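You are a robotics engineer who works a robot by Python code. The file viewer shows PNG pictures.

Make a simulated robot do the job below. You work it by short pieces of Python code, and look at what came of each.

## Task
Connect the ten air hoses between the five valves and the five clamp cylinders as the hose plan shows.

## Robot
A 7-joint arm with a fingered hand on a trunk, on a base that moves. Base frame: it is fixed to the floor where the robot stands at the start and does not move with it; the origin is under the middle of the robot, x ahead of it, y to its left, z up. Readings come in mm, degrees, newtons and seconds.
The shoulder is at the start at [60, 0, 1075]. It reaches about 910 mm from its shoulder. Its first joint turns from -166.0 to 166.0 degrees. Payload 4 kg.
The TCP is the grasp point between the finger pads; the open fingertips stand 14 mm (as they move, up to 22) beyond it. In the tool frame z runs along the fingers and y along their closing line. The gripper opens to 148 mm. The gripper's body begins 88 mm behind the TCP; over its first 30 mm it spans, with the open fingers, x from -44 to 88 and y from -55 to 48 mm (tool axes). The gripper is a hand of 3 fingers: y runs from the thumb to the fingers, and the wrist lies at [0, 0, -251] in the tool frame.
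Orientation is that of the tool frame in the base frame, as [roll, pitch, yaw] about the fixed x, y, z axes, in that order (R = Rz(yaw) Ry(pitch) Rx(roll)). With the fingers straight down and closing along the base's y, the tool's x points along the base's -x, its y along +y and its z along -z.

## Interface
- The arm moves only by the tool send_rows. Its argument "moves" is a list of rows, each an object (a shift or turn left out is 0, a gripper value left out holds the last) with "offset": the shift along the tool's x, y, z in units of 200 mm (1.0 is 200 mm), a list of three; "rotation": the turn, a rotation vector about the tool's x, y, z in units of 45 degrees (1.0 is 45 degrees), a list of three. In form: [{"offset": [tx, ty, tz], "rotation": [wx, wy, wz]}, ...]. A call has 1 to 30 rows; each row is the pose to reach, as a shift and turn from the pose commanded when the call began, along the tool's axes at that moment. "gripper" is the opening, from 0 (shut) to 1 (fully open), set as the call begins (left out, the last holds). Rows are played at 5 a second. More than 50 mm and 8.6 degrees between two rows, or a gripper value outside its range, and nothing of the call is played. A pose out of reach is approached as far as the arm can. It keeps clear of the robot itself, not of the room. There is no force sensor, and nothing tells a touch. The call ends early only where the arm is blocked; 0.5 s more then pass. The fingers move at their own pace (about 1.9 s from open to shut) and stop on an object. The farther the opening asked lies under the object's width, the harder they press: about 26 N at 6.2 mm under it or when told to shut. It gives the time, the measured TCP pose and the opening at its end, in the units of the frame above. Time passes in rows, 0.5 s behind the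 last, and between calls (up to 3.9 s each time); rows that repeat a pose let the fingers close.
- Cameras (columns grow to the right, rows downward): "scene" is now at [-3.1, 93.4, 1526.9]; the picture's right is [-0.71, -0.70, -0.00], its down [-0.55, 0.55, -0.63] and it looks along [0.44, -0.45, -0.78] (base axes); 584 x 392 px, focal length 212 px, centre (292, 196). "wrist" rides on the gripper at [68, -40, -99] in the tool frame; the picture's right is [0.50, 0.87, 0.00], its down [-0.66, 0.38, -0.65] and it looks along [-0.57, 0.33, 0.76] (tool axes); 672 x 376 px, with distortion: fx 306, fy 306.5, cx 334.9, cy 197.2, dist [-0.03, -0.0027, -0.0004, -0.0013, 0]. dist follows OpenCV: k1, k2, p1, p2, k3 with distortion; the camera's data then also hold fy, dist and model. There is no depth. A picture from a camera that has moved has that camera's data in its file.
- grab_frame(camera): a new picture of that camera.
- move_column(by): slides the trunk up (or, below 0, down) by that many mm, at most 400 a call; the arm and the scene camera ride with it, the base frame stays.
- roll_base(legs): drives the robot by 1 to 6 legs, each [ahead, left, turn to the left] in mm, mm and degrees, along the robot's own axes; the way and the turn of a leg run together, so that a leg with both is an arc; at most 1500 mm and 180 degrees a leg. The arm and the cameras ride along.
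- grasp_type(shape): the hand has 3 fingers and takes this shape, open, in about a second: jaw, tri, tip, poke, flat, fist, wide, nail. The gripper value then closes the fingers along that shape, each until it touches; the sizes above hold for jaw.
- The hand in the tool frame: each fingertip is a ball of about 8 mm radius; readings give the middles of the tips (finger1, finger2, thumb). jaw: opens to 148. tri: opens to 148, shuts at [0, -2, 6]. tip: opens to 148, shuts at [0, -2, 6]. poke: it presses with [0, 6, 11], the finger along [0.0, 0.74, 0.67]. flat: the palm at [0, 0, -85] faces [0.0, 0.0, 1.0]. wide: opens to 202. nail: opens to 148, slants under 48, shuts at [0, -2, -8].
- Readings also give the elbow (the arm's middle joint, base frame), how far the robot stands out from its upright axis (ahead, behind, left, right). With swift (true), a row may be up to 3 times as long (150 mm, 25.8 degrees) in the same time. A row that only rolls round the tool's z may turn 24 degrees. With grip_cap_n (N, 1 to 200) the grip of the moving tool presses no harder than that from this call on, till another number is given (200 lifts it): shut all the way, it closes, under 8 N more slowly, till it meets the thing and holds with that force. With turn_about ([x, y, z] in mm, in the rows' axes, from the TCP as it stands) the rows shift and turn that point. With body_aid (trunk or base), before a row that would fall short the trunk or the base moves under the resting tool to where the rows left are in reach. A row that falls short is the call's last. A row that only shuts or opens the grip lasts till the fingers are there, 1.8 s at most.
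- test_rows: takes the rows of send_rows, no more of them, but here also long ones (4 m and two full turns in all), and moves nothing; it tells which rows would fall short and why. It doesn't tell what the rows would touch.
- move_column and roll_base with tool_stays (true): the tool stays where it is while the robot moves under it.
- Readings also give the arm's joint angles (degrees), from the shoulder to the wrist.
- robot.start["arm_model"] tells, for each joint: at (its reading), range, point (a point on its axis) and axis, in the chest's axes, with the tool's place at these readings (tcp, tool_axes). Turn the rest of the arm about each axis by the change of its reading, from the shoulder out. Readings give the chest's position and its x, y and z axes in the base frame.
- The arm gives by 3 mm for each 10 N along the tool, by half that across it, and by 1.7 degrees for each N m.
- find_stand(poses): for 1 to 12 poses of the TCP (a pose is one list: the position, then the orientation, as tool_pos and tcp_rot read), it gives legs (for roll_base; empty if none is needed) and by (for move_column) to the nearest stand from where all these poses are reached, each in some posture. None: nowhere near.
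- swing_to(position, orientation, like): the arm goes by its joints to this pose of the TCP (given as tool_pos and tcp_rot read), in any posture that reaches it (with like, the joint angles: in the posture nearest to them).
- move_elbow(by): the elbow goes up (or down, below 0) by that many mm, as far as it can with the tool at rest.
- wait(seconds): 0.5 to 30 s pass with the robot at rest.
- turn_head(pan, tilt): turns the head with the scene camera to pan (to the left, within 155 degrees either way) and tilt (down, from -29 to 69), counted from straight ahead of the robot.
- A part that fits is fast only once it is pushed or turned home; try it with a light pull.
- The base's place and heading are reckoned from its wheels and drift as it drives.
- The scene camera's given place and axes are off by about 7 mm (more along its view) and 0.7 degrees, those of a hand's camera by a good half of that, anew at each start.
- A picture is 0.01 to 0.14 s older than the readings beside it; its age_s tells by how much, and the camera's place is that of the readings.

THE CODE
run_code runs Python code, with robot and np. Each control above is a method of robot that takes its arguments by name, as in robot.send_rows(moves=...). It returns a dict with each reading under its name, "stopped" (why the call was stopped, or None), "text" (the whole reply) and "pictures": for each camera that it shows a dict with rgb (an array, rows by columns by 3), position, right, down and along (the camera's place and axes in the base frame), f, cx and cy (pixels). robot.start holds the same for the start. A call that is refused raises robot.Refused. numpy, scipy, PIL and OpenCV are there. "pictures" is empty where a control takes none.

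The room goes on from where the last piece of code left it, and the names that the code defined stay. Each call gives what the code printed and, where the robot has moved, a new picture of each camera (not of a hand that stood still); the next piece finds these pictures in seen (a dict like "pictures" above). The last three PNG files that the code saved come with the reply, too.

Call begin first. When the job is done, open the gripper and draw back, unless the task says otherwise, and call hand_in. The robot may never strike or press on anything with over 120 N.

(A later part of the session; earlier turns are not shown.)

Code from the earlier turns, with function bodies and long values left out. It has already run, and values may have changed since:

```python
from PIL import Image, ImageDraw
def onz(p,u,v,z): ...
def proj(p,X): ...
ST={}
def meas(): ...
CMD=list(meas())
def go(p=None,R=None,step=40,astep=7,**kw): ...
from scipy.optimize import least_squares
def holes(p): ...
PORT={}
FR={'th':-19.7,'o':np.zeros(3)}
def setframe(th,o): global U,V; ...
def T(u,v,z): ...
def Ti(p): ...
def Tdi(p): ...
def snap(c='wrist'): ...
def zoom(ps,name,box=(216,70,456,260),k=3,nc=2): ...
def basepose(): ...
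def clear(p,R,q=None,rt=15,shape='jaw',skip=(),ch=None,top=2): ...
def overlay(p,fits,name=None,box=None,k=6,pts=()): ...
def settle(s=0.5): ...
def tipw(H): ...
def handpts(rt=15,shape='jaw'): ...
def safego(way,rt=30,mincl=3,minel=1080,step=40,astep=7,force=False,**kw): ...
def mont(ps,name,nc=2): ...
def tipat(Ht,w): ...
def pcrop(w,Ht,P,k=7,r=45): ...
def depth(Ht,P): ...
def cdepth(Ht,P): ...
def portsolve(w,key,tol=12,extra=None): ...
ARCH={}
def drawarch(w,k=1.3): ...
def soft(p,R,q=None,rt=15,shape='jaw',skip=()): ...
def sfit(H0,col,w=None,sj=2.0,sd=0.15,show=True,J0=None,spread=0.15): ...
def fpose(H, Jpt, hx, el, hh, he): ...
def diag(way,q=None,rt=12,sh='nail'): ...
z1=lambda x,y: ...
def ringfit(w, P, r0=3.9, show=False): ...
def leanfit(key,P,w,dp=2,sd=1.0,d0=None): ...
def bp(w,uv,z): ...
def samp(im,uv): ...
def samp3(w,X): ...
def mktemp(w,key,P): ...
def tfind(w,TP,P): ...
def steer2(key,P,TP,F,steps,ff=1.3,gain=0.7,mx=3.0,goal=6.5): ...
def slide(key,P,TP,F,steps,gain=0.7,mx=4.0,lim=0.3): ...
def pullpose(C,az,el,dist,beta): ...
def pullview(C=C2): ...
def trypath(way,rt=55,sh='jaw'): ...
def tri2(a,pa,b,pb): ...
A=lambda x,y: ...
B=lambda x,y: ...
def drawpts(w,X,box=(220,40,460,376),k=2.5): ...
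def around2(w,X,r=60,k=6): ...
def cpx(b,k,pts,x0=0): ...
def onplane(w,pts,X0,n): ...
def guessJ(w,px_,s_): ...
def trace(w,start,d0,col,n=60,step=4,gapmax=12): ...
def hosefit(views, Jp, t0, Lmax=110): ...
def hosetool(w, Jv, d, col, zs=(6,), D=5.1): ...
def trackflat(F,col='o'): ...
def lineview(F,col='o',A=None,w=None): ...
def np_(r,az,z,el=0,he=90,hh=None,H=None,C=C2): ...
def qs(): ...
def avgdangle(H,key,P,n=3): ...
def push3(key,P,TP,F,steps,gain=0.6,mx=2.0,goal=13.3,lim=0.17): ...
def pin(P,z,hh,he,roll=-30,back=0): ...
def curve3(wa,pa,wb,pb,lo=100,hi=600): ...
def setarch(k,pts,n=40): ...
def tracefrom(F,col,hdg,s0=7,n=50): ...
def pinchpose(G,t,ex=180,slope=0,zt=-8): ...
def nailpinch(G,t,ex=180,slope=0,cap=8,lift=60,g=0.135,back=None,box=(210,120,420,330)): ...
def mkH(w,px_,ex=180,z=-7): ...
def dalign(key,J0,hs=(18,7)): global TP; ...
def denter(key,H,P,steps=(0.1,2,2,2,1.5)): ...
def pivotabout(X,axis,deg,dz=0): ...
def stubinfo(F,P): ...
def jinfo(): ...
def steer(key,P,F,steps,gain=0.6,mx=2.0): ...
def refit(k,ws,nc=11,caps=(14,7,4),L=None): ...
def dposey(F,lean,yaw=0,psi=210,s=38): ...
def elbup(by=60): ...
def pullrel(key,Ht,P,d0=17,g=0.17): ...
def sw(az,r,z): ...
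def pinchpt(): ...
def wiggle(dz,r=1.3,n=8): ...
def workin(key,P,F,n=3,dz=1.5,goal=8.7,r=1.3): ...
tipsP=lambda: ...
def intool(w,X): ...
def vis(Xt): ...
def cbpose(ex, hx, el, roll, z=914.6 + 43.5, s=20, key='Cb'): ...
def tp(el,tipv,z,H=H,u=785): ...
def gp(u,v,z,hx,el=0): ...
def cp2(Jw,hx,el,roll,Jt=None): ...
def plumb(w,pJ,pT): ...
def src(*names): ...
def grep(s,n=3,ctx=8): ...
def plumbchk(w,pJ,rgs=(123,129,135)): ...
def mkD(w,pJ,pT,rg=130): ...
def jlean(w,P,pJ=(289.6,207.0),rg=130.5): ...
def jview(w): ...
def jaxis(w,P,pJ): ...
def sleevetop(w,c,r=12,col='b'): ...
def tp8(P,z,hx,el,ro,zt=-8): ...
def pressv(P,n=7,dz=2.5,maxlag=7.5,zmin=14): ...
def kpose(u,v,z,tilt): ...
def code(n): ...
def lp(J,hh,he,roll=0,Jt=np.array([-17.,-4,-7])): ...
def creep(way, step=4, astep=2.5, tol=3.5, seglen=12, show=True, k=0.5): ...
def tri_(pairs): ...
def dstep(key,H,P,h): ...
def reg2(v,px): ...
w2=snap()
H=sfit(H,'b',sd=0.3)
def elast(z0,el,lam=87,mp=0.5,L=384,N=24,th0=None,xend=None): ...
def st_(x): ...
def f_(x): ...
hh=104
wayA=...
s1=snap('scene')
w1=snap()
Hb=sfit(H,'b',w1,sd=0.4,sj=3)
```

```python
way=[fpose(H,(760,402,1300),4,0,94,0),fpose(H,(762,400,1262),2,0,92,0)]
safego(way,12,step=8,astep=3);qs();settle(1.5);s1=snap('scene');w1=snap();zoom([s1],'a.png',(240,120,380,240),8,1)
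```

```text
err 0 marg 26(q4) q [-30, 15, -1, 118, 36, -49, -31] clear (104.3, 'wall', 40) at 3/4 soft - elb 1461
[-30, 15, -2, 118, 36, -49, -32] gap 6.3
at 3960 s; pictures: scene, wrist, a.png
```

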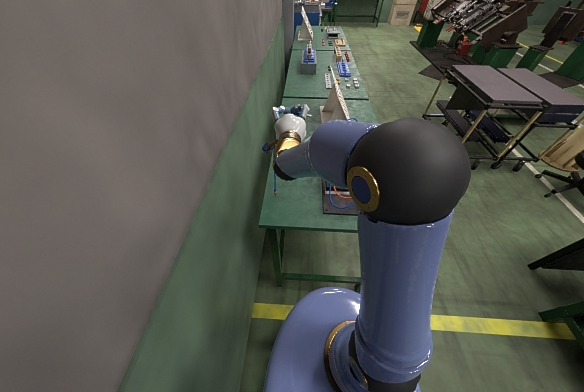

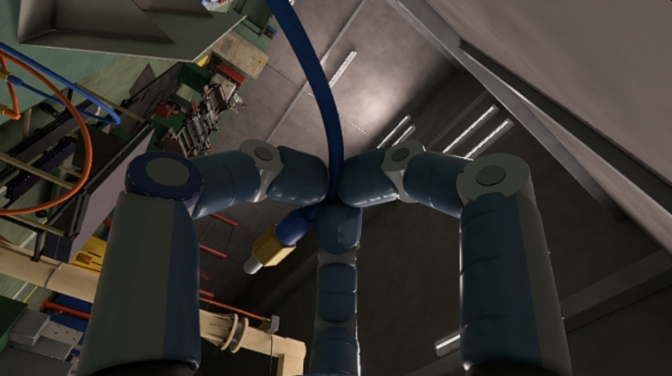

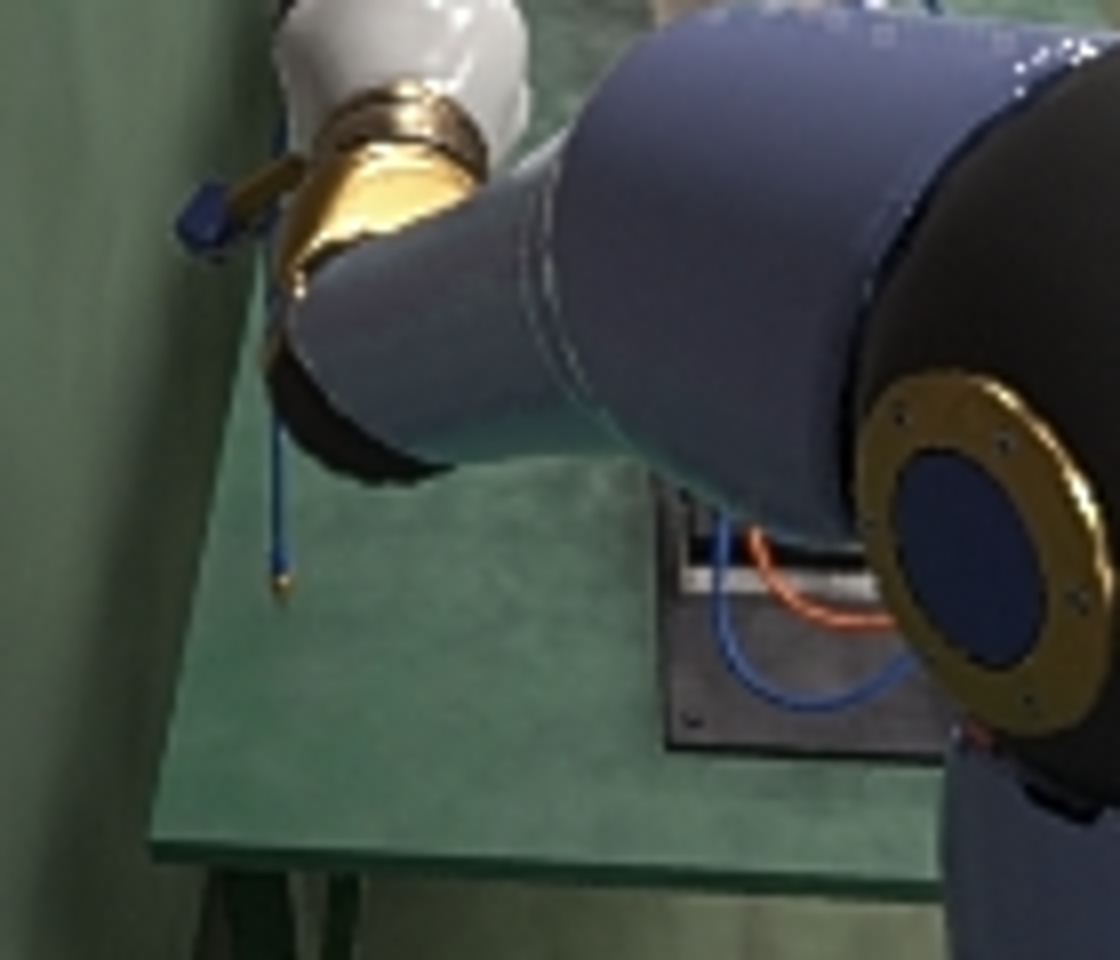

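```python
print([Ti(onz(s1,275,195,z)).round().tolist() for z in (850,865,880)])
way=[fpose(H,(745,400,1245),1,0,91,0),fpose(H,(700,404,1205),0,5,90,0),fpose(H,(650,415,1170),-2,22,88,0)]
safego(way,12,step=7,astep=3);qs();settle(0.5);s1=snap('scene')
if ST['finger_gap']>4:
    way=[fpose(H,(590,435,1120),-4,50,86,0),fpose(H,(535,452,1075),-5,75,85,0)]
    safego(way,12,step=8,astep=3);qs();settle(1);s2=snap('scene');w1=snap();zoom([s1,s2],'a.png',(250,120,400,240),6,2)
```

```text
[[872.0, 390.0, 849.0], [870.0, 402.0, 864.0], [868.0, 415.0, 879.0]]
err 0 marg 15(q4) q [-17, 20, -2, 132, 19, -63, 7] clear (119.4, 'wall', 40) at 0/8 soft - elb 1448
[-17, 21, -2, 132, 19, -63, 7] gap 6.3
err 0 marg 7(q4) q [6, 32, 0, 140, -2, -82, 68] clear (135.7, 'Ao', 19) at 11/12 soft - elb 1411
[6, 33, 1, 140, -2, -82, 68] gap 6.5
at 3973 s; pictures: scene, wrist, a.png
```

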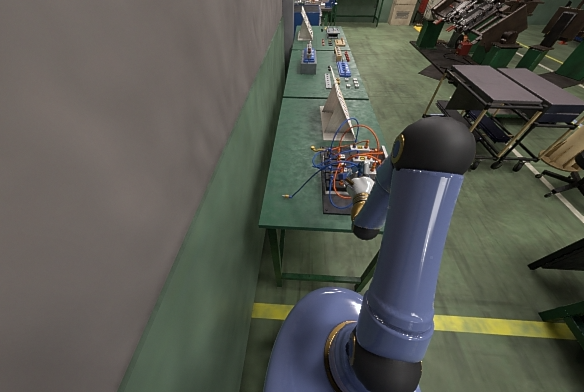

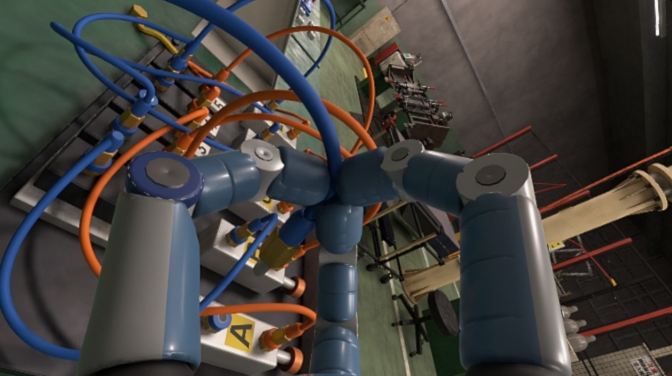

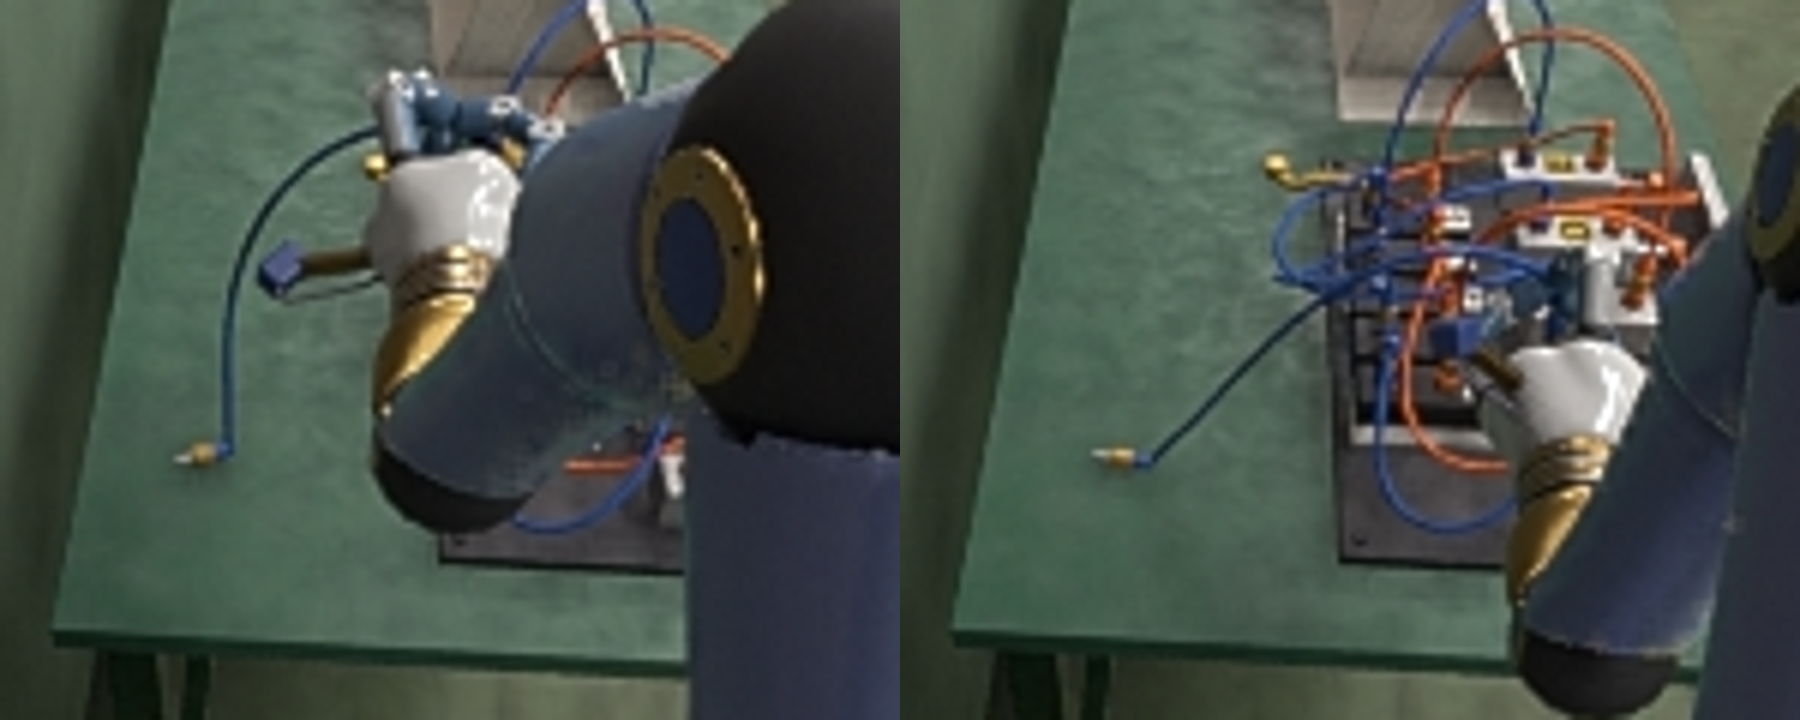

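```python
print([h for h in holes(w1)]);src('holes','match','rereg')
print(proj(w1,np.array([PORT['Ab'],PORT['3b']])))
im=drawarch(w1,2.0);Image.fromarray(im).save('a.png')
```

```text
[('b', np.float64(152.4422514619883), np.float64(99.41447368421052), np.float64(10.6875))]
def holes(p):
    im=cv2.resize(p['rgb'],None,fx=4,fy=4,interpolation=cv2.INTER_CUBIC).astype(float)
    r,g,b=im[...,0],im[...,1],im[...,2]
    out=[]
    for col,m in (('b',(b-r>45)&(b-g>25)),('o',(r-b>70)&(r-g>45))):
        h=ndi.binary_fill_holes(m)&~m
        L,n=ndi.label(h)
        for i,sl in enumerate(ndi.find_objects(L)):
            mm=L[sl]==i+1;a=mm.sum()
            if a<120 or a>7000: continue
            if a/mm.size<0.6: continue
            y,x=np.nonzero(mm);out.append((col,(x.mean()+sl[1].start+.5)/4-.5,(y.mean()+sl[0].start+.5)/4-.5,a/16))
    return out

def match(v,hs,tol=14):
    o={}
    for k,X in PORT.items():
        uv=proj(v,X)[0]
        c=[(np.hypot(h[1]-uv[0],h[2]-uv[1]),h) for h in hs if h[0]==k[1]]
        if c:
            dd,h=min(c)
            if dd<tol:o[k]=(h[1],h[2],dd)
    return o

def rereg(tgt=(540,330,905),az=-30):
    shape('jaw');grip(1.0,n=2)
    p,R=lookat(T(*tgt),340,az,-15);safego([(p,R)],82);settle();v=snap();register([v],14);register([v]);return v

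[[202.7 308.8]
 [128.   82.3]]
at 3973 s; pictures: a.png
```

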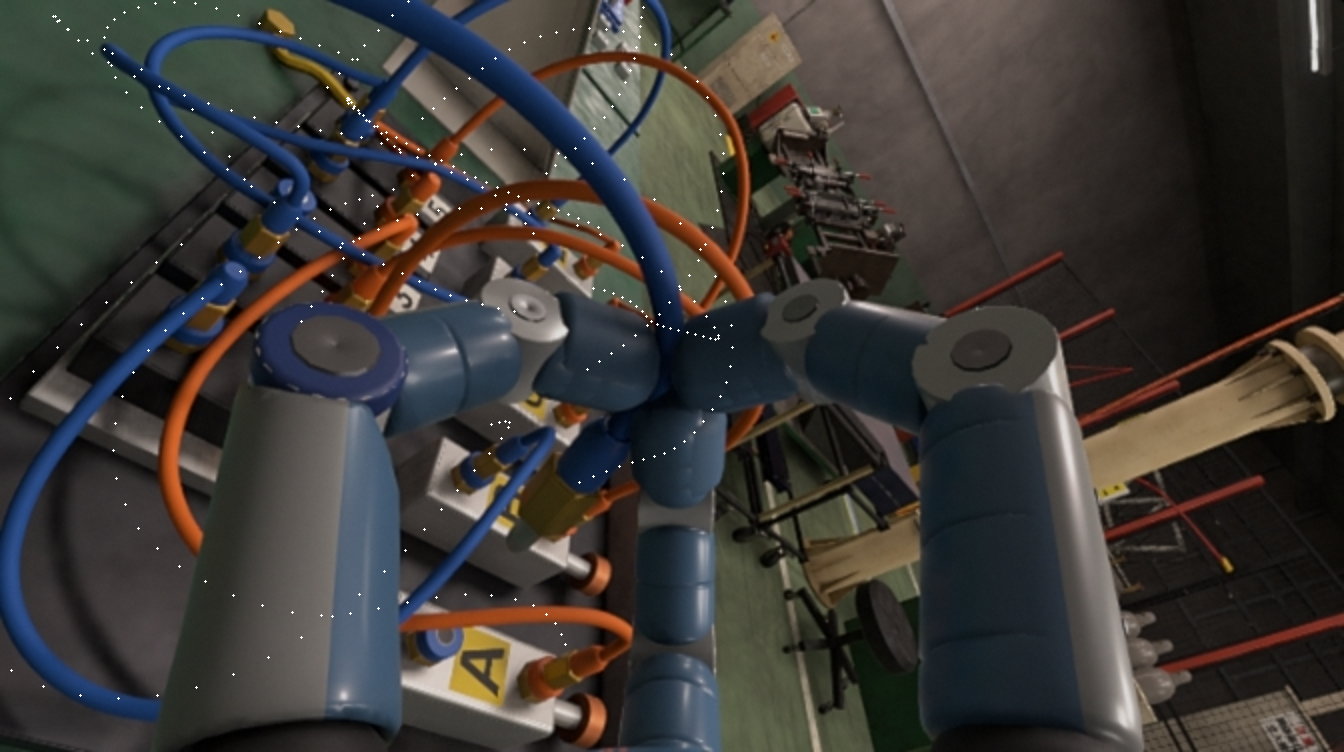

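```python
def regpts(w,obs,sr=3):
    th0=FR['th'];c0=T(550,350,0)
    def st_(x):
        t_=np.radians(th0+x[0]);setframe(th0+x[0],c0+np.r_[x[1:3],0]-550*np.array([np.cos(t_),np.sin(t_),0])-350*np.array([-np.sin(t_),np.cos(t_),0]))
    def f_(x):
        st_(x);return np.r_[(proj(w,np.array([PORT[k]+[0,0,h] for k,h,b in obs]))-np.array([b for k,h,b in obs])).ravel(),x[0]/sr]
    r_=least_squares(f_,np.zeros(3),loss='soft_l1');f_(r_.x);print(r_.x,Tdi(np.r_[r_.x[1:],0]),r_.fun.round(1),FR,basepose(),Ti(CMD[0]))
regpts(w1,[('Ab',0,(222,317.5)),('Ao',32,(295.5,329)),('1b',32,(116.5,135)),('2b',32,(147.5,99.5)),('Bb',32,(263.5,219.5)),('4b',32,(178,61.5))])
im=drawarch(w1,2.0);Image.fromarray(im).save('a.png')
Hb=sfit(Hb,'b',w1,sd=0.4,sj=3);Image.fromarray(Hb['img']).save('b.png')
```

```text
[ -0.7 -18.6   5.5] [-19.4  -0.1   0. ] [-0.9 -0.5  3.2 -0.3  0.6 -0.1 -2.8  2.7 -2.5  1.3  4.3 -3.5 -0.2] {'th': np.float64(-16.856016547741948), 'o': array([22.5,  4.9,  0.9])} (array([ 608. , 1043.5]), np.float64(-90.84398345225806)) [ 555.9  445.7 1091.6]
hold tip [-60.6  -8.7 -11.7] J [-15.2  -3.   -7.4] d [-98.8 -12.2  -9.3] world [-24.9  12.  -96.1] score 38.9 49 sd [0.7 0.2 0.5] gap 6.5
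at 3973 s; pictures: a.png, b.png
```

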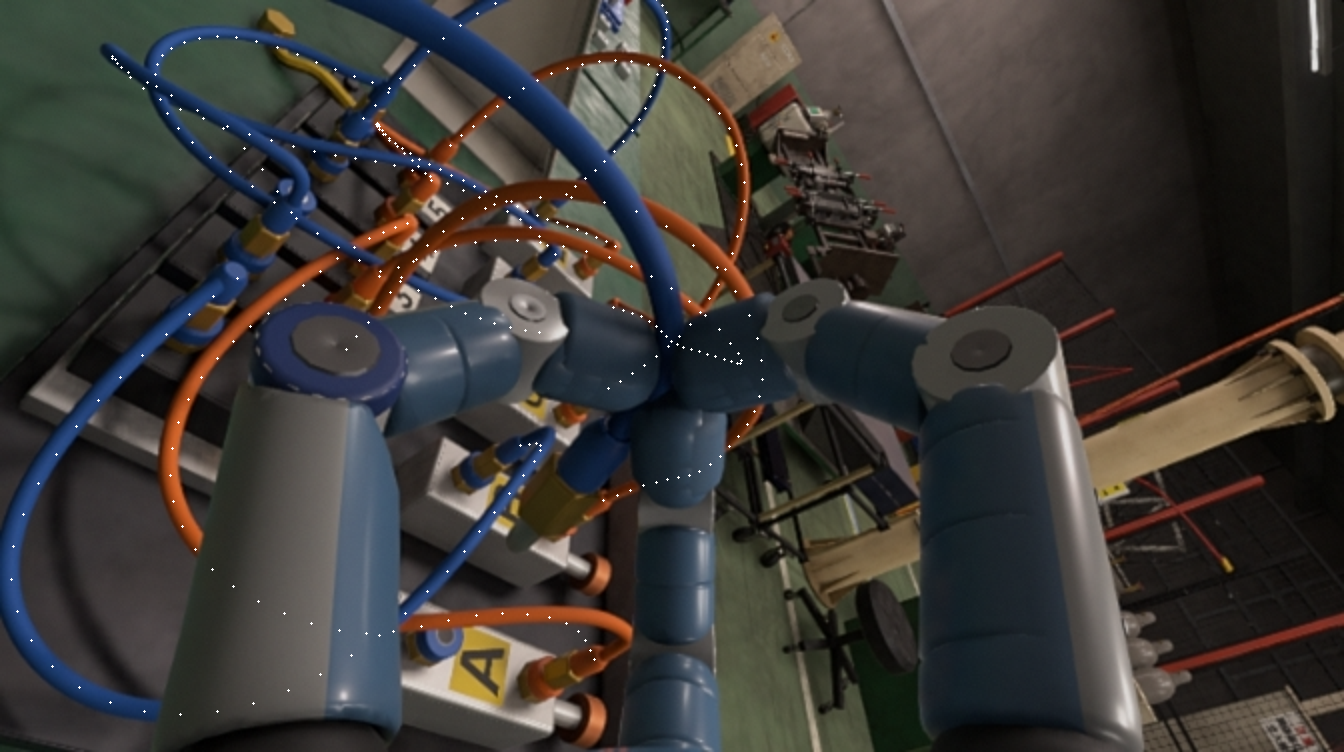

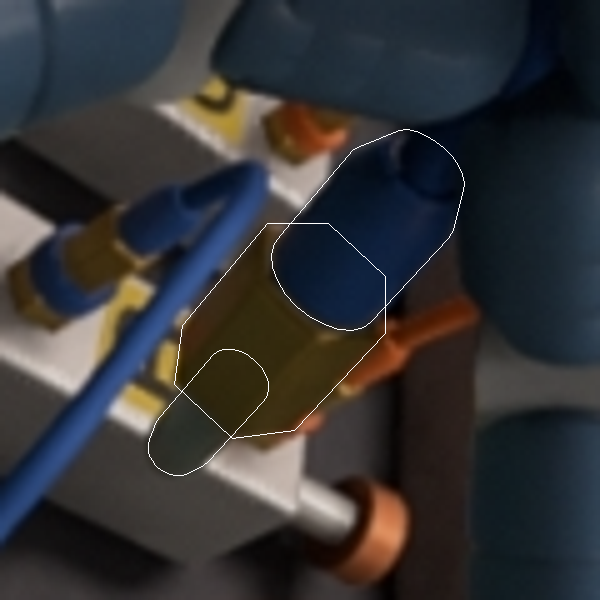

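```python
H=Hb
print(ARCH['Ao3o'][:16].round().astype(int).tolist());print(ARCH['Bb1b'][4:26].round().astype(int).tolist())
for hh in (80,90,100,110,120,130):
    p,R=fpose(H,(482,425,944),0,90,hh,0);print(hh,clear(p,R,None,12,'nail',top=3),soft(p,R,None,12,'nail'),clear(p,R,None,22,'nail',top=2),soft(p,R,None,22,'nail')[:2])
q=diag([fpose(H,(500,462,1035),0,88,100,0),fpose(H,(482,462,1005),0,90,105,0),fpose(H,(482,458,975),0,90,105,0),fpose(H,(482,425,972),0,90,105,0),fpose(H,(482,425,944),0,90,105,0)])
print(handpts(12,'nail').round().astype(int).tolist())
```

```text
[[420, 425, 944], [428, 425, 950], [437, 425, 955], [446, 425, 959], [455, 425, 961], [465, 426, 961], [475, 427, 959], [484, 429, 955], [492, 431, 949], [498, 433, 942], [504, 435, 934], [510, 437, 926], [517, 438, 920], [525, 438, 915], [534, 437, 910], [543, 436, 907]]
[[489, 357, 970], [492, 366, 970], [495, 375, 969], [498, 385, 966], [501, 394, 962], [504, 403, 959], [507, 412, 956], [510, 420, 952], [513, 429, 947], [516, 437, 942], [520, 444, 936], [525, 451, 929], [530, 457, 923], [536, 463, 916], [543, 467, 910], [550, 470, 903], [558, 472, 897], [566, 472, 891], [575, 470, 886], [584, 467, 881], [593, 463, 878], [601, 457, 876]]
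80 [(12.3, 'Ab', 15), (12.7, 'cylA', 18), (24.6, 'Ao', 15)] [(-5, 'Bb1b', 27), (-1, 'Ao3o', 12), (78, 'Bo1o', 3)] [(6.3, 'cylA', 18), (11.2, 'Ab', 15)] [(-6, 'Bb1b', 25), (4, 'Ao3o', 24)]
90 [(9.6, 'cylA', 19), (12.3, 'Ab', 15), (20.4, 'Ao', 17)] [(-3, 'Bb1b', 27), (-2, 'Ao3o', 24), (76, 'Bo1o', 3)] [(3.2, 'cylA', 18), (11.2, 'Ab', 15)] [(-3, 'Bb1b', 26), (3, 'Ao3o', 24)]
100 [(5.8, 'cylA', 19), (12.3, 'Ab', 15), (14.5, 'Ao', 18)] [(-2, 'Ao3o', 24), (0, 'Bb1b', 27), (73, 'Bo1o', 3)] [(-1.6, 'cylA', 19), (8.6, 'Ao', 18)] [(-1, 'Bb1b', 25), (1, 'Ao3o', 24)]
110 [(3.5, 'cylA', 19), (6.9, 'Ao', 19), (12.3, 'Ab', 15)] [(-3, 'Ao3o', 24), (4, 'Bb1b', 27), (70, 'Bo1o', 3)] [(-4.6, 'cylA', 19), (1.2, 'Ao', 19)] [(1, 'Ao3o', 24), (3, 'Bb1b', 26)]
120 [(0.2, 'Ao', 19), (3.3, 'cylA', 19), (12.3, 'Ab', 15)] [(-3, 'Ao3o', 24), (8, 'Bb1b', 27), (67, 'Bo1o', 3)] [(-5.8, 'Ao', 19), (-4.6, 'cylA', 19)] [(1, 'Ao3o', 24), (7, 'Bb1b', 26)]
130 [(-4.1, 'Ao', 19), (3.3, 'cylA', 19), (12.3, 'Ab', 15)] [(-4, 'Ao3o', 24), (13, 'Bb1b', 27), (64, 'Bo1o', 5)] [(-8.6, 'Ao', 19), (-4.6, 'cylA', 19)] [(1, 'Ao3o', 24), (11, 'Bb1b', 24)]
[ 500.  456. 1051.] wr [ 456.  702. 1029.] [21, 47, -6, 131, -36, -96, 86] err 0 (77.3, 'Ao', 19) [(61, 'Ao3o', 17), (76, 'Bo1o', 0)]
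[ 482.  456. 1021.] wr [418. 697. 998.] [24, 53, -8, 124, -44, -98, 90] err 0 (49.5, 'Ao', 19) [(37, 'Ao3o', 15), (65, 'Bb1b', 15)]
[482. 452. 991.] wr [418. 693. 968.] [25, 59, -8, 121, -44, -100, 88] err 0 (34.8, 'Ao', 17) [(21, 'Ao3o', 15), (46, 'Bb1b', 26)]
[482. 419. 988.] wr [418. 660. 965.] [23, 60, -6, 115, -42, -95, 91] err 0 (10.7, 'Ao', 19) [(-8, 'Ao3o', 15), (25, 'Bb1b', 26)]
[482. 419. 960.] wr [418. 660. 937.] [24, 65, -6, 112, -41, -97, 89] err 0 (4.3, 'cylA', 19) [(-3, 'Ao3o', 24), (3, 'Bb1b', 27)]
[[10, 6, -8, 8], [16, 9, -11, 8], [23, 13, -13, 9], [29, 16, -15, 10], [29, 16, -15, 10], [34, 20, -24, 10], [40, 23, -33, 11], [45, 26, -42, 12], [45, 26, -42, 12], [42, 24, -60, 12], [38, 22, -77, 12], [35, 20, -95, 12], [-10, 6, -8, 8], [-16, 9, -11, 8], [-23, 13, -13, 9], [-29, 16, -15, 10], [-29, 16, -15, 10], [-34, 20, -24, 10], [-40, 23, -33, 11], [-45, 26, -42, 12], [-45, 26, -42, 12], [-42, 24, -60, 12], [-38, 22, -77, 12], [-35, 20, -95, 12], [0, -12, -8, 8], [0, -19, -11, 8], [0, -26, -13, 9], [0, -33, -15, 10], [0, -33, -15, 10], [0, -39, -24, 10], [0, -46, -33, 11], [0, -52, -42, 12], [0, -52, -42, 12], [0, -48, -60, 12], [0, -44, -77, 12], [0, -40, -95, 12], [0, 0, -130, 52], [0, 0, -175, 40], [0, 0, -215, 42], [0, 0, -251, 48], [74, -42, -112, 26], [55, -32, -135, 16]]
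at 3973 s; pictures: none, as the robot has not moved
```

```python
hh=88
safego([fpose(H,(505,462,1040),0,86,hh,0),fpose(H,(484,455,1005),0,90,hh,0)],12,step=8,astep=3);settle(1);qs();H=sfit(H,'b',sd=0.3);w1=H['w']
Image.fromarray(drawarch(w1,2.0)).save('a.png');Image.fromarray(H['img']).save('b.png');print(holes(w1),proj(w1,PORT['Ab']))
```

```text
err 0 marg 8(q4) q [19, 52, -3, 131, -19, -99, 84] clear (54.7, 'Ao', 18) at 4/5 soft (36, 'Ao3o', 15) elb 1323
[18, 52, -3, 130, -19, -99, 84] gap 6.5
hold tip [-61.9  -7.1 -11.7] J [-16.5  -2.4  -5.9] d [-98.7 -10.2 -12.8] world [ -1.9   3.8 -99.9] score 52.2 65 sd [0.6 0.2 0.5] gap 6.5
[('b', np.float64(232.63593355761145), np.float64(275.01377207737596), np.float64(148.625))] [[232.1 274.1]]
at 3977 s; pictures: scene, wrist, a.png, b.png
```

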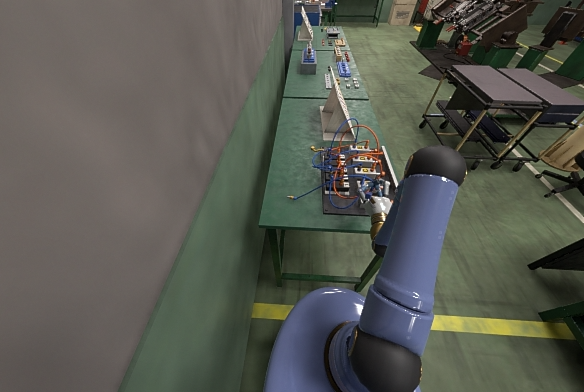

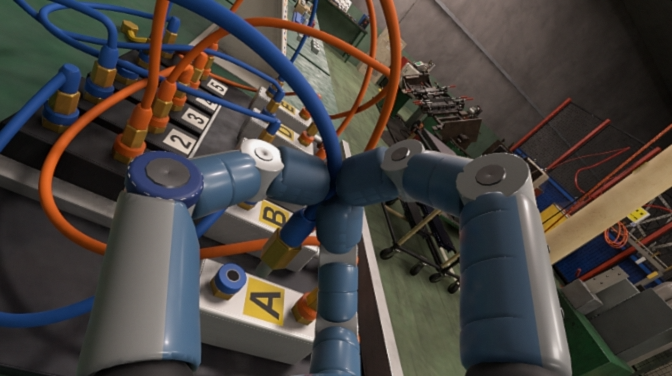

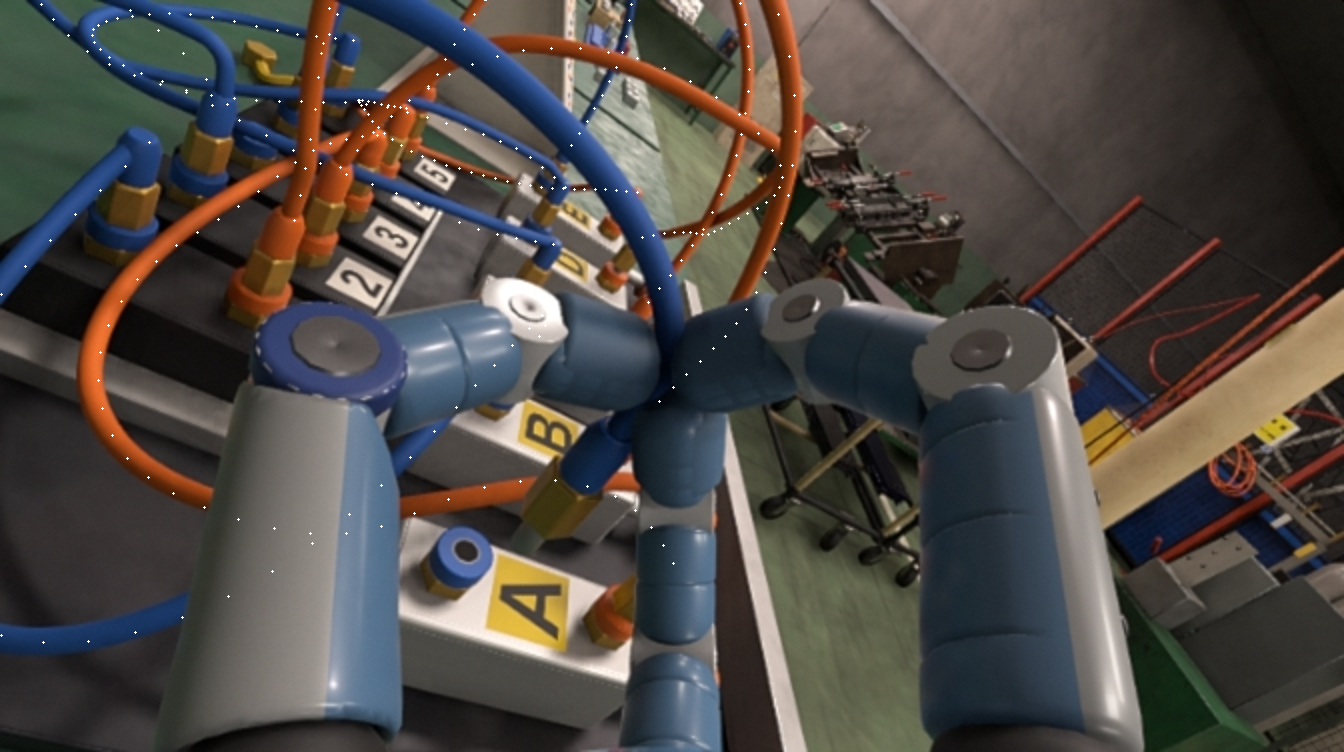

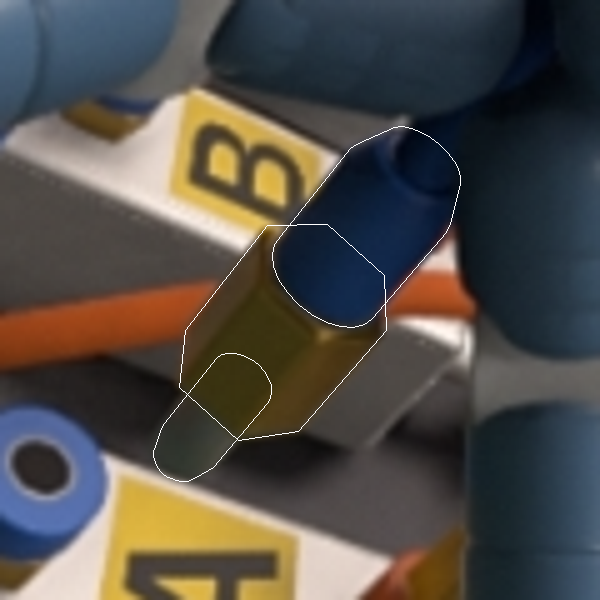

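```python
key='Ab';P=portsolve(w1,key);TP=mktemp(w1,key,P)
safego([fpose(H,(482,450,978),0,90,hh,0)],12,step=6,astep=2.5,mincl=1);settle(1);H=sfit(H,'b',sd=0.2);wa=H['w'];Pn=portsolve(wa,key)
safego([fpose(H,(482,437,977),0,90,hh,0)],12,step=4,astep=2.5,mincl=1);settle(1);H=sfit(H,'b',sd=0.2);wb=H['w'];Pn=portsolve(wb,key)
safego([fpose(H,(482,426,976),0,90,hh,0)],12,step=3,astep=2.5,mincl=1);settle(1);H=sfit(H,'b',sd=0.2);wc=H['w'];Pn=portsolve(wc,key);qs()
zoom([wa,wb,wc],'a.png',(170,160,370,330),3,3);Image.fromarray(H['img']).save('b.png')
```

```text
solve n 1 True d [-0.5  0.5 -0. ] rot [0. 0. 0.] rms 0.0
err 0 marg 12(q6) q [19, 59, -2, 127, -19, -103, 84] clear (38.9, 'Ao', 15) at 1/2 soft (21, 'Ao3o', 15) elb 1290
hold tip [-61.7  -7.2 -12.1] J [-16.4  -2.4  -6. ] d [-98.6 -10.3 -13.3] world [  -0.1    1.  -100. ] score 55.2 66 sd [0.6 0.2 0.5] gap 6.5
err 0 marg 14(q6) q [19, 59, -1, 124, -18, -101, 84] clear (30.3, 'Ao', 17) at 0/1 soft (8, 'Ao3o', 15) elb 1287
hold tip [-61.   -6.7 -14. ] J [-15.7  -2.7  -6.7] d [-98.4  -8.5 -15.8] world [ -1.8   2.6 -99.9] score 50.1 60 sd [0.7 0.2 0.6] gap 6.5
err 0 marg 14(q6) q [19, 61, -1, 121, -18, -101, 85] clear (22.7, 'Ao', 18) at 0/1 soft (-4, 'Ao3o', 15) elb 1279
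hold tip [-62.3  -4.  -16.5] J [-17.7  -1.7  -5.3] d [-96.8  -5.1 -24.4] world [ -3.1   9.4 -99.5] score 50.8 66 sd [0.6 0.2 0.4] gap 6.5
solve n 1 True d [-1.3 -0.5  0.1] rot [0. 0. 0.] rms 0.0
[19, 61, 0, 121, -18, -101, 85] gap 6.5
at 3984 s; pictures: scene, wrist, a.png, b.png
```

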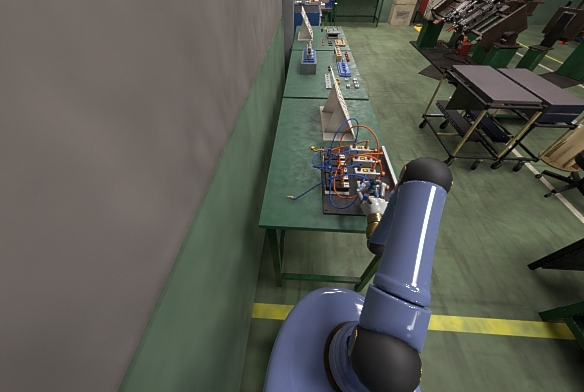

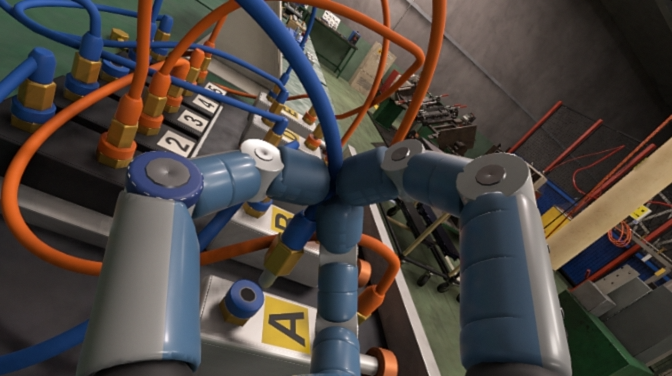

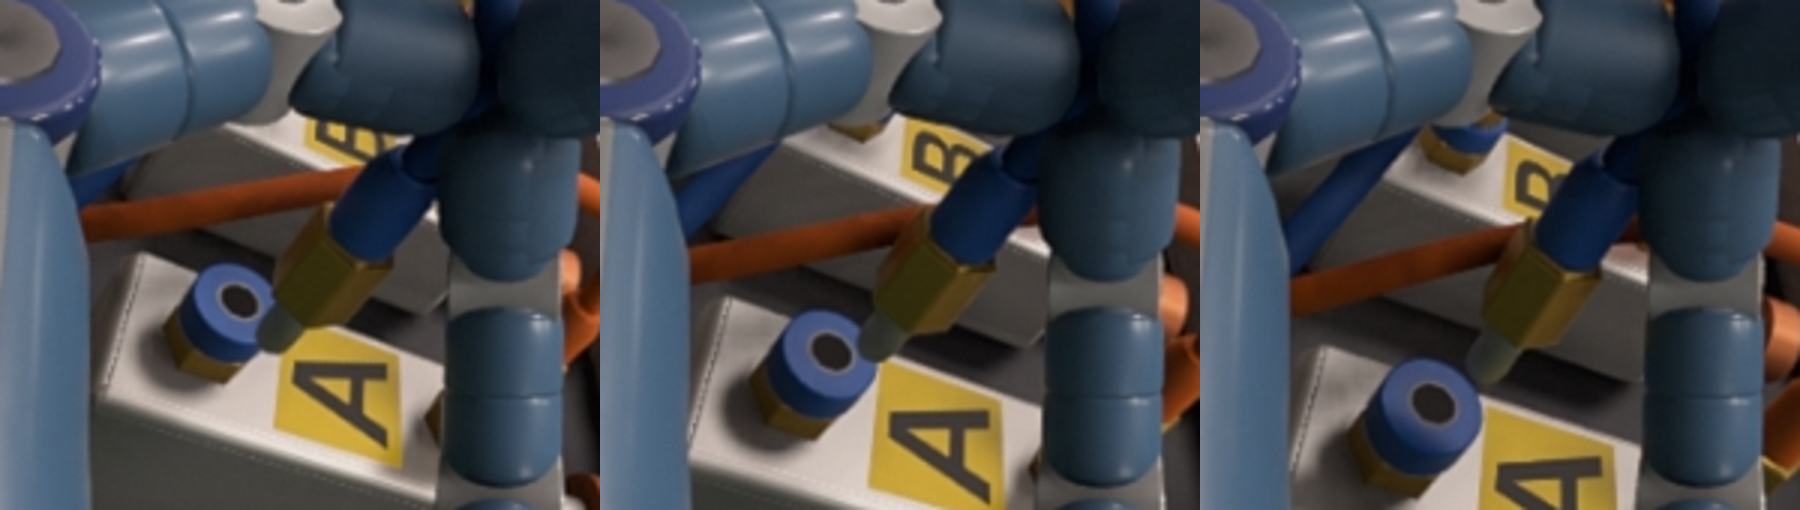

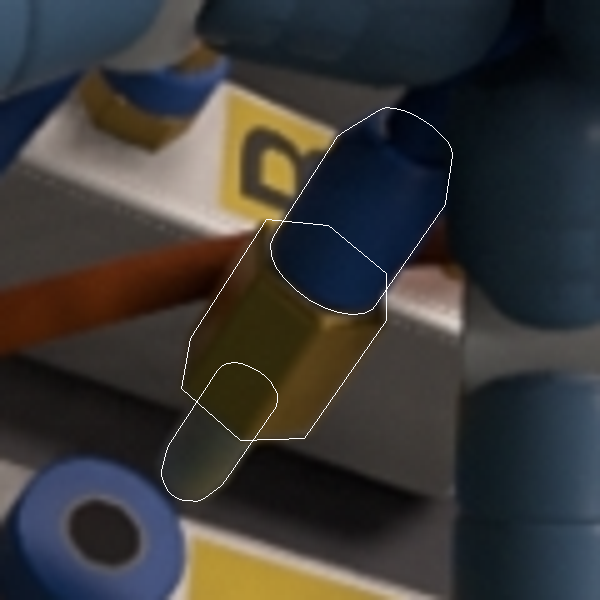

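```python
P=Pn;ims=[]
for h in (10,7):
    e=P-tipw(H)[0];print('P-tip',Tdi(e));go(CMD[0]+[e[0],e[1],e[2]+h],step=2);settle(1);H=sfit(H,'b',sd=0.2);Pn=portsolve(H['w'],key);P=P if Pn is None else Pn
    ims.append(overlay(H['w'],[H],box=(210,180,340,320),k=5,pts=[]) if False else H['img']);ims.append(overlay(H['w'],[],box=(210,200,330,320),k=5,pts=[P,tipw(H)[0]]))
print('P-tip',Tdi(P-tipw(H)[0]),clear(*meas(),None,12,'nail',top=3));mont(ims,'a.png',4);qs()
```

```text
P-tip [  2.3  -3.3 -14. ]
hold tip [-62.   -2.8 -17.7] J [-17.8  -1.3  -5.1] d [-96.1  -3.2 -27.4] world [ -4.3  12.6 -99.1] score 49.8 63 sd [0.6 0.2 0.4] gap 6.5
P-tip [ 0.3 -1.4 -9.7]
hold tip [-61.6  -3.4 -18. ] J [-17.4  -1.5  -5.6] d [-96.2  -4.2 -27. ] world [ -3.6  12.1 -99.2] score 46.8 62 sd [0.6 0.2 0.5] gap 6.5
P-tip [ 0.   1.  -9.1] [(22.8, 'Ao', 18), (25.7, 'Ab', 18), (28.0, 'cylA', 19)]
[19, 62, 0, 120, -18, -100, 85] gap 6.5
at 3988 s; pictures: scene, wrist
```

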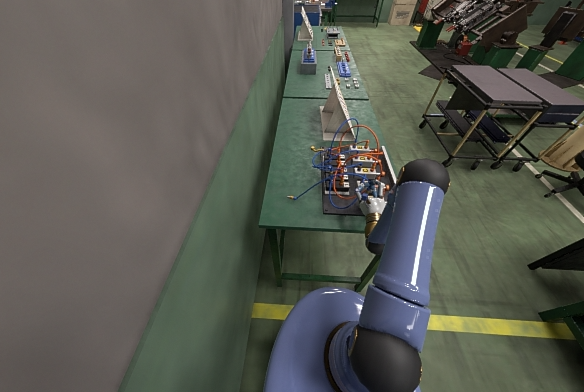

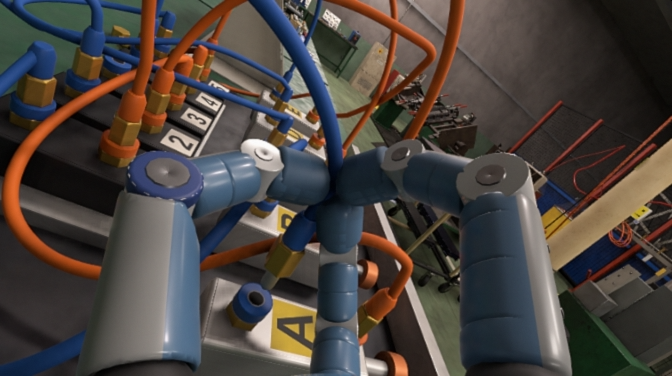

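```python
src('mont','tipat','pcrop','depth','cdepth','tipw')
Image.fromarray(ims[2]).save('b.png');Image.fromarray(ims[3]).save('a.png')
```

```text
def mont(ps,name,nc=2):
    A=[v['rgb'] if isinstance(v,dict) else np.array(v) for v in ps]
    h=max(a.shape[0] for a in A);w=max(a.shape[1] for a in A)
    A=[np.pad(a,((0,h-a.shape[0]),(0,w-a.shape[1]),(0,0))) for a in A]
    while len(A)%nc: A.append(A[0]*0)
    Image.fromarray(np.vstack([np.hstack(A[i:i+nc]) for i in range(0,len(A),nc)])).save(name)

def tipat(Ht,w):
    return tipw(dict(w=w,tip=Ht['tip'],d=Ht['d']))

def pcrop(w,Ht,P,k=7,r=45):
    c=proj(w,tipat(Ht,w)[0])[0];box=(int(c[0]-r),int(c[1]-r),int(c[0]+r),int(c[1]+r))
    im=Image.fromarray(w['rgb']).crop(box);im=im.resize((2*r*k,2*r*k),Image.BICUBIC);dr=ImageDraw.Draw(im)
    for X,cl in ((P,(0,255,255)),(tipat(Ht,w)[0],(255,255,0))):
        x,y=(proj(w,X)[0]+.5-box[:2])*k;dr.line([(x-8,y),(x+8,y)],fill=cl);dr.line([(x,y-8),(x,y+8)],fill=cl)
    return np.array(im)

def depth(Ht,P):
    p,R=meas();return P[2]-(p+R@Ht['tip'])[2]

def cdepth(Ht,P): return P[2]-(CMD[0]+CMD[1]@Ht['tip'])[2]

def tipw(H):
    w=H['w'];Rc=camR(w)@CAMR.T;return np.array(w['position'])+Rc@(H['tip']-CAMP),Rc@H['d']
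at 3988 s; pictures: b.png, a.png
```

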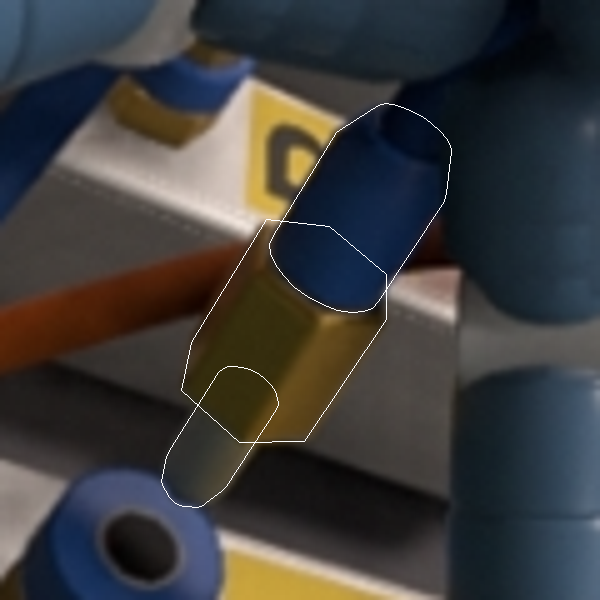

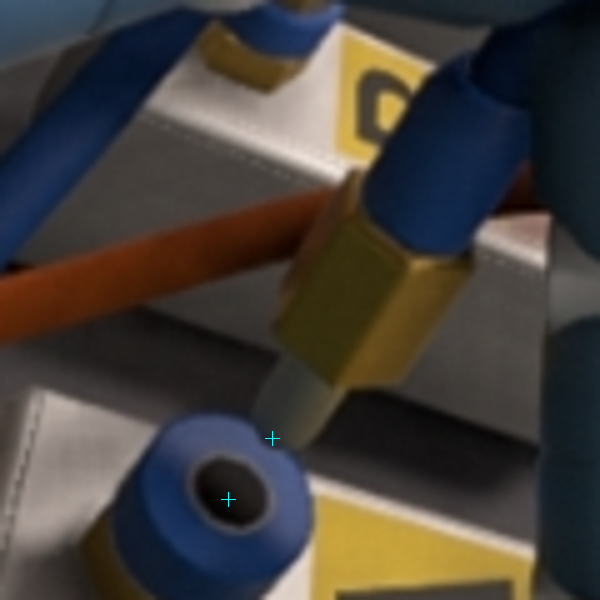

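```python
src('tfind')
P=portsolve(H['w'],key,extra=(255.7,297.5,0));ims=[]
for h in (5,2.5):
    e=P-tipw(H)[0];print('P-tip',Tdi(e));go(CMD[0]+[e[0],e[1],e[2]+h],step=1.5);settle(1);H=sfit(H,'b',sd=0.1,sj=1.0,spread=0.05)
    ims.append(overlay(H['w'],[],box=(220,230,310,320),k=7,pts=[P,tipw(H)[0]]))
print('P-tip',Tdi(P-tipw(H)[0]));mont(ims,'c.png',2);qs()
```

```text
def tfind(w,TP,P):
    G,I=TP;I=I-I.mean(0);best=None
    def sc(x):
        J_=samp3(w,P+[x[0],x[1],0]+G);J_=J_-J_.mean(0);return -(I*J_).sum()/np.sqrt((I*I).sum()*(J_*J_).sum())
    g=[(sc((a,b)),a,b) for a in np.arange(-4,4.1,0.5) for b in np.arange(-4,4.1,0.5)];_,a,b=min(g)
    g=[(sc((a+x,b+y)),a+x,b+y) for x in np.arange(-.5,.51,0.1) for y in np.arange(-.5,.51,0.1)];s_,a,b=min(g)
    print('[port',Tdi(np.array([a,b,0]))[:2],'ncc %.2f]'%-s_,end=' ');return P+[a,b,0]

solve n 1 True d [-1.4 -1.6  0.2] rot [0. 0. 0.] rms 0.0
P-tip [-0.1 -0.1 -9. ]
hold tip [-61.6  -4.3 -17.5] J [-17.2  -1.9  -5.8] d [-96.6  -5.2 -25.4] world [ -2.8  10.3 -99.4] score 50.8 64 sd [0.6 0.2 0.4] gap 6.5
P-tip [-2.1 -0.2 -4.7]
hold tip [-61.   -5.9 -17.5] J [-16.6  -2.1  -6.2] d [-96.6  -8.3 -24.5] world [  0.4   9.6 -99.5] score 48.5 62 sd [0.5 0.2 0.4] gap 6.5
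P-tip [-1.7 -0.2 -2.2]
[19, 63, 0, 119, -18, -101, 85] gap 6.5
at 3991 s; pictures: scene, wrist, c.png
```

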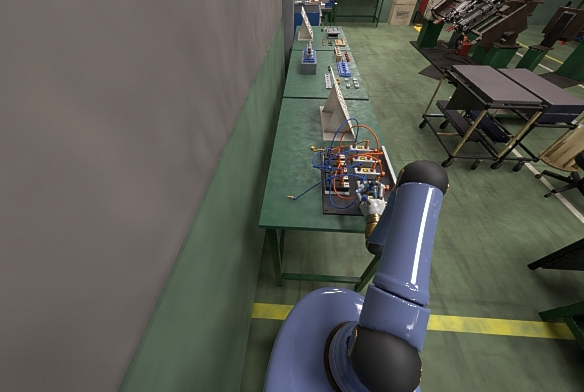

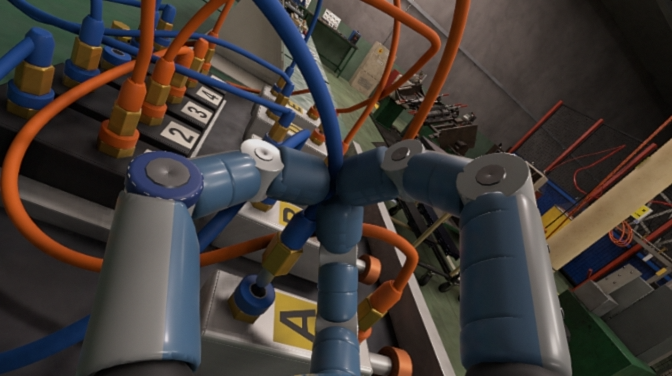

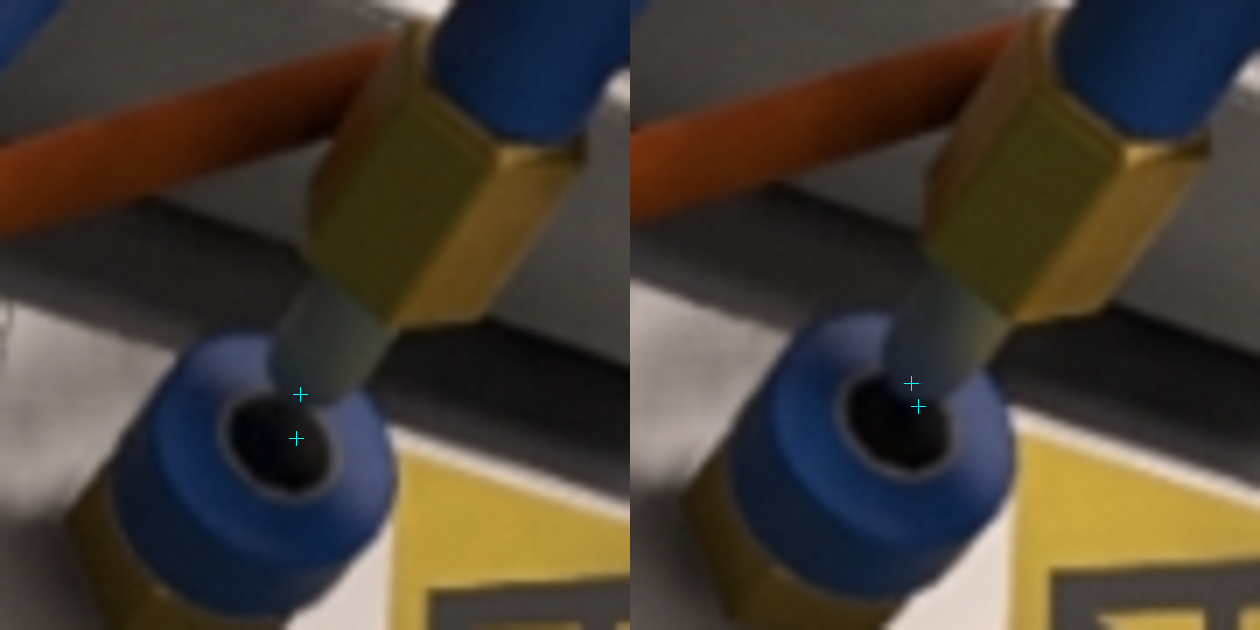

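```python
w=H['w'];P=bp(w,np.array([257.8,289.5]),P[2]);print('P-tip',Tdi(P-tipw(H)[0]),Ti(P));Pt_=tfind(w,TP,P)
e=P-tipw(H)[0];Ht=dict(tip=H['tip'],d=H['d']);ims=[]
go(CMD[0]+[e[0],e[1],0],step=1);settle(0.7);w=snap();P=tfind(w,TP,P);print(Tdi(P-tipat(Ht,w)[0]));ims.append(pcrop(w,Ht,P,6,36))
for dz in (2,2):
    go(CMD[0]-[0,0,dz],step=1);w=snap();P=tfind(w,TP,P);print('cmd %.1f meas %.1f'%(cdepth(Ht,P),depth(Ht,P)),Tdi(P-tipat(Ht,w)[0]),ST['finger_gap']);ims.append(pcrop(w,Ht,P,6,36))
mont(ims,'a.png',3)
```

```text
P-tip [-0.2  1.5 -2.2] [482.1 425.1 914.8]
[port [0.2 0.1] ncc 0.69] [port [1.5 0.6] ncc 0.66] [ 0.4  1.4 -0.8]
[port [-1.2  0.9] ncc 0.67] cmd 0.2 meas 0.9 [0.4 1.3 1. ] 6.5
[port [-1.3 -1.3] ncc 0.65] cmd 2.2 meas 1.6 [0.2 1.  2.5] 6.5
at 3994 s; pictures: scene, wrist, a.png
```

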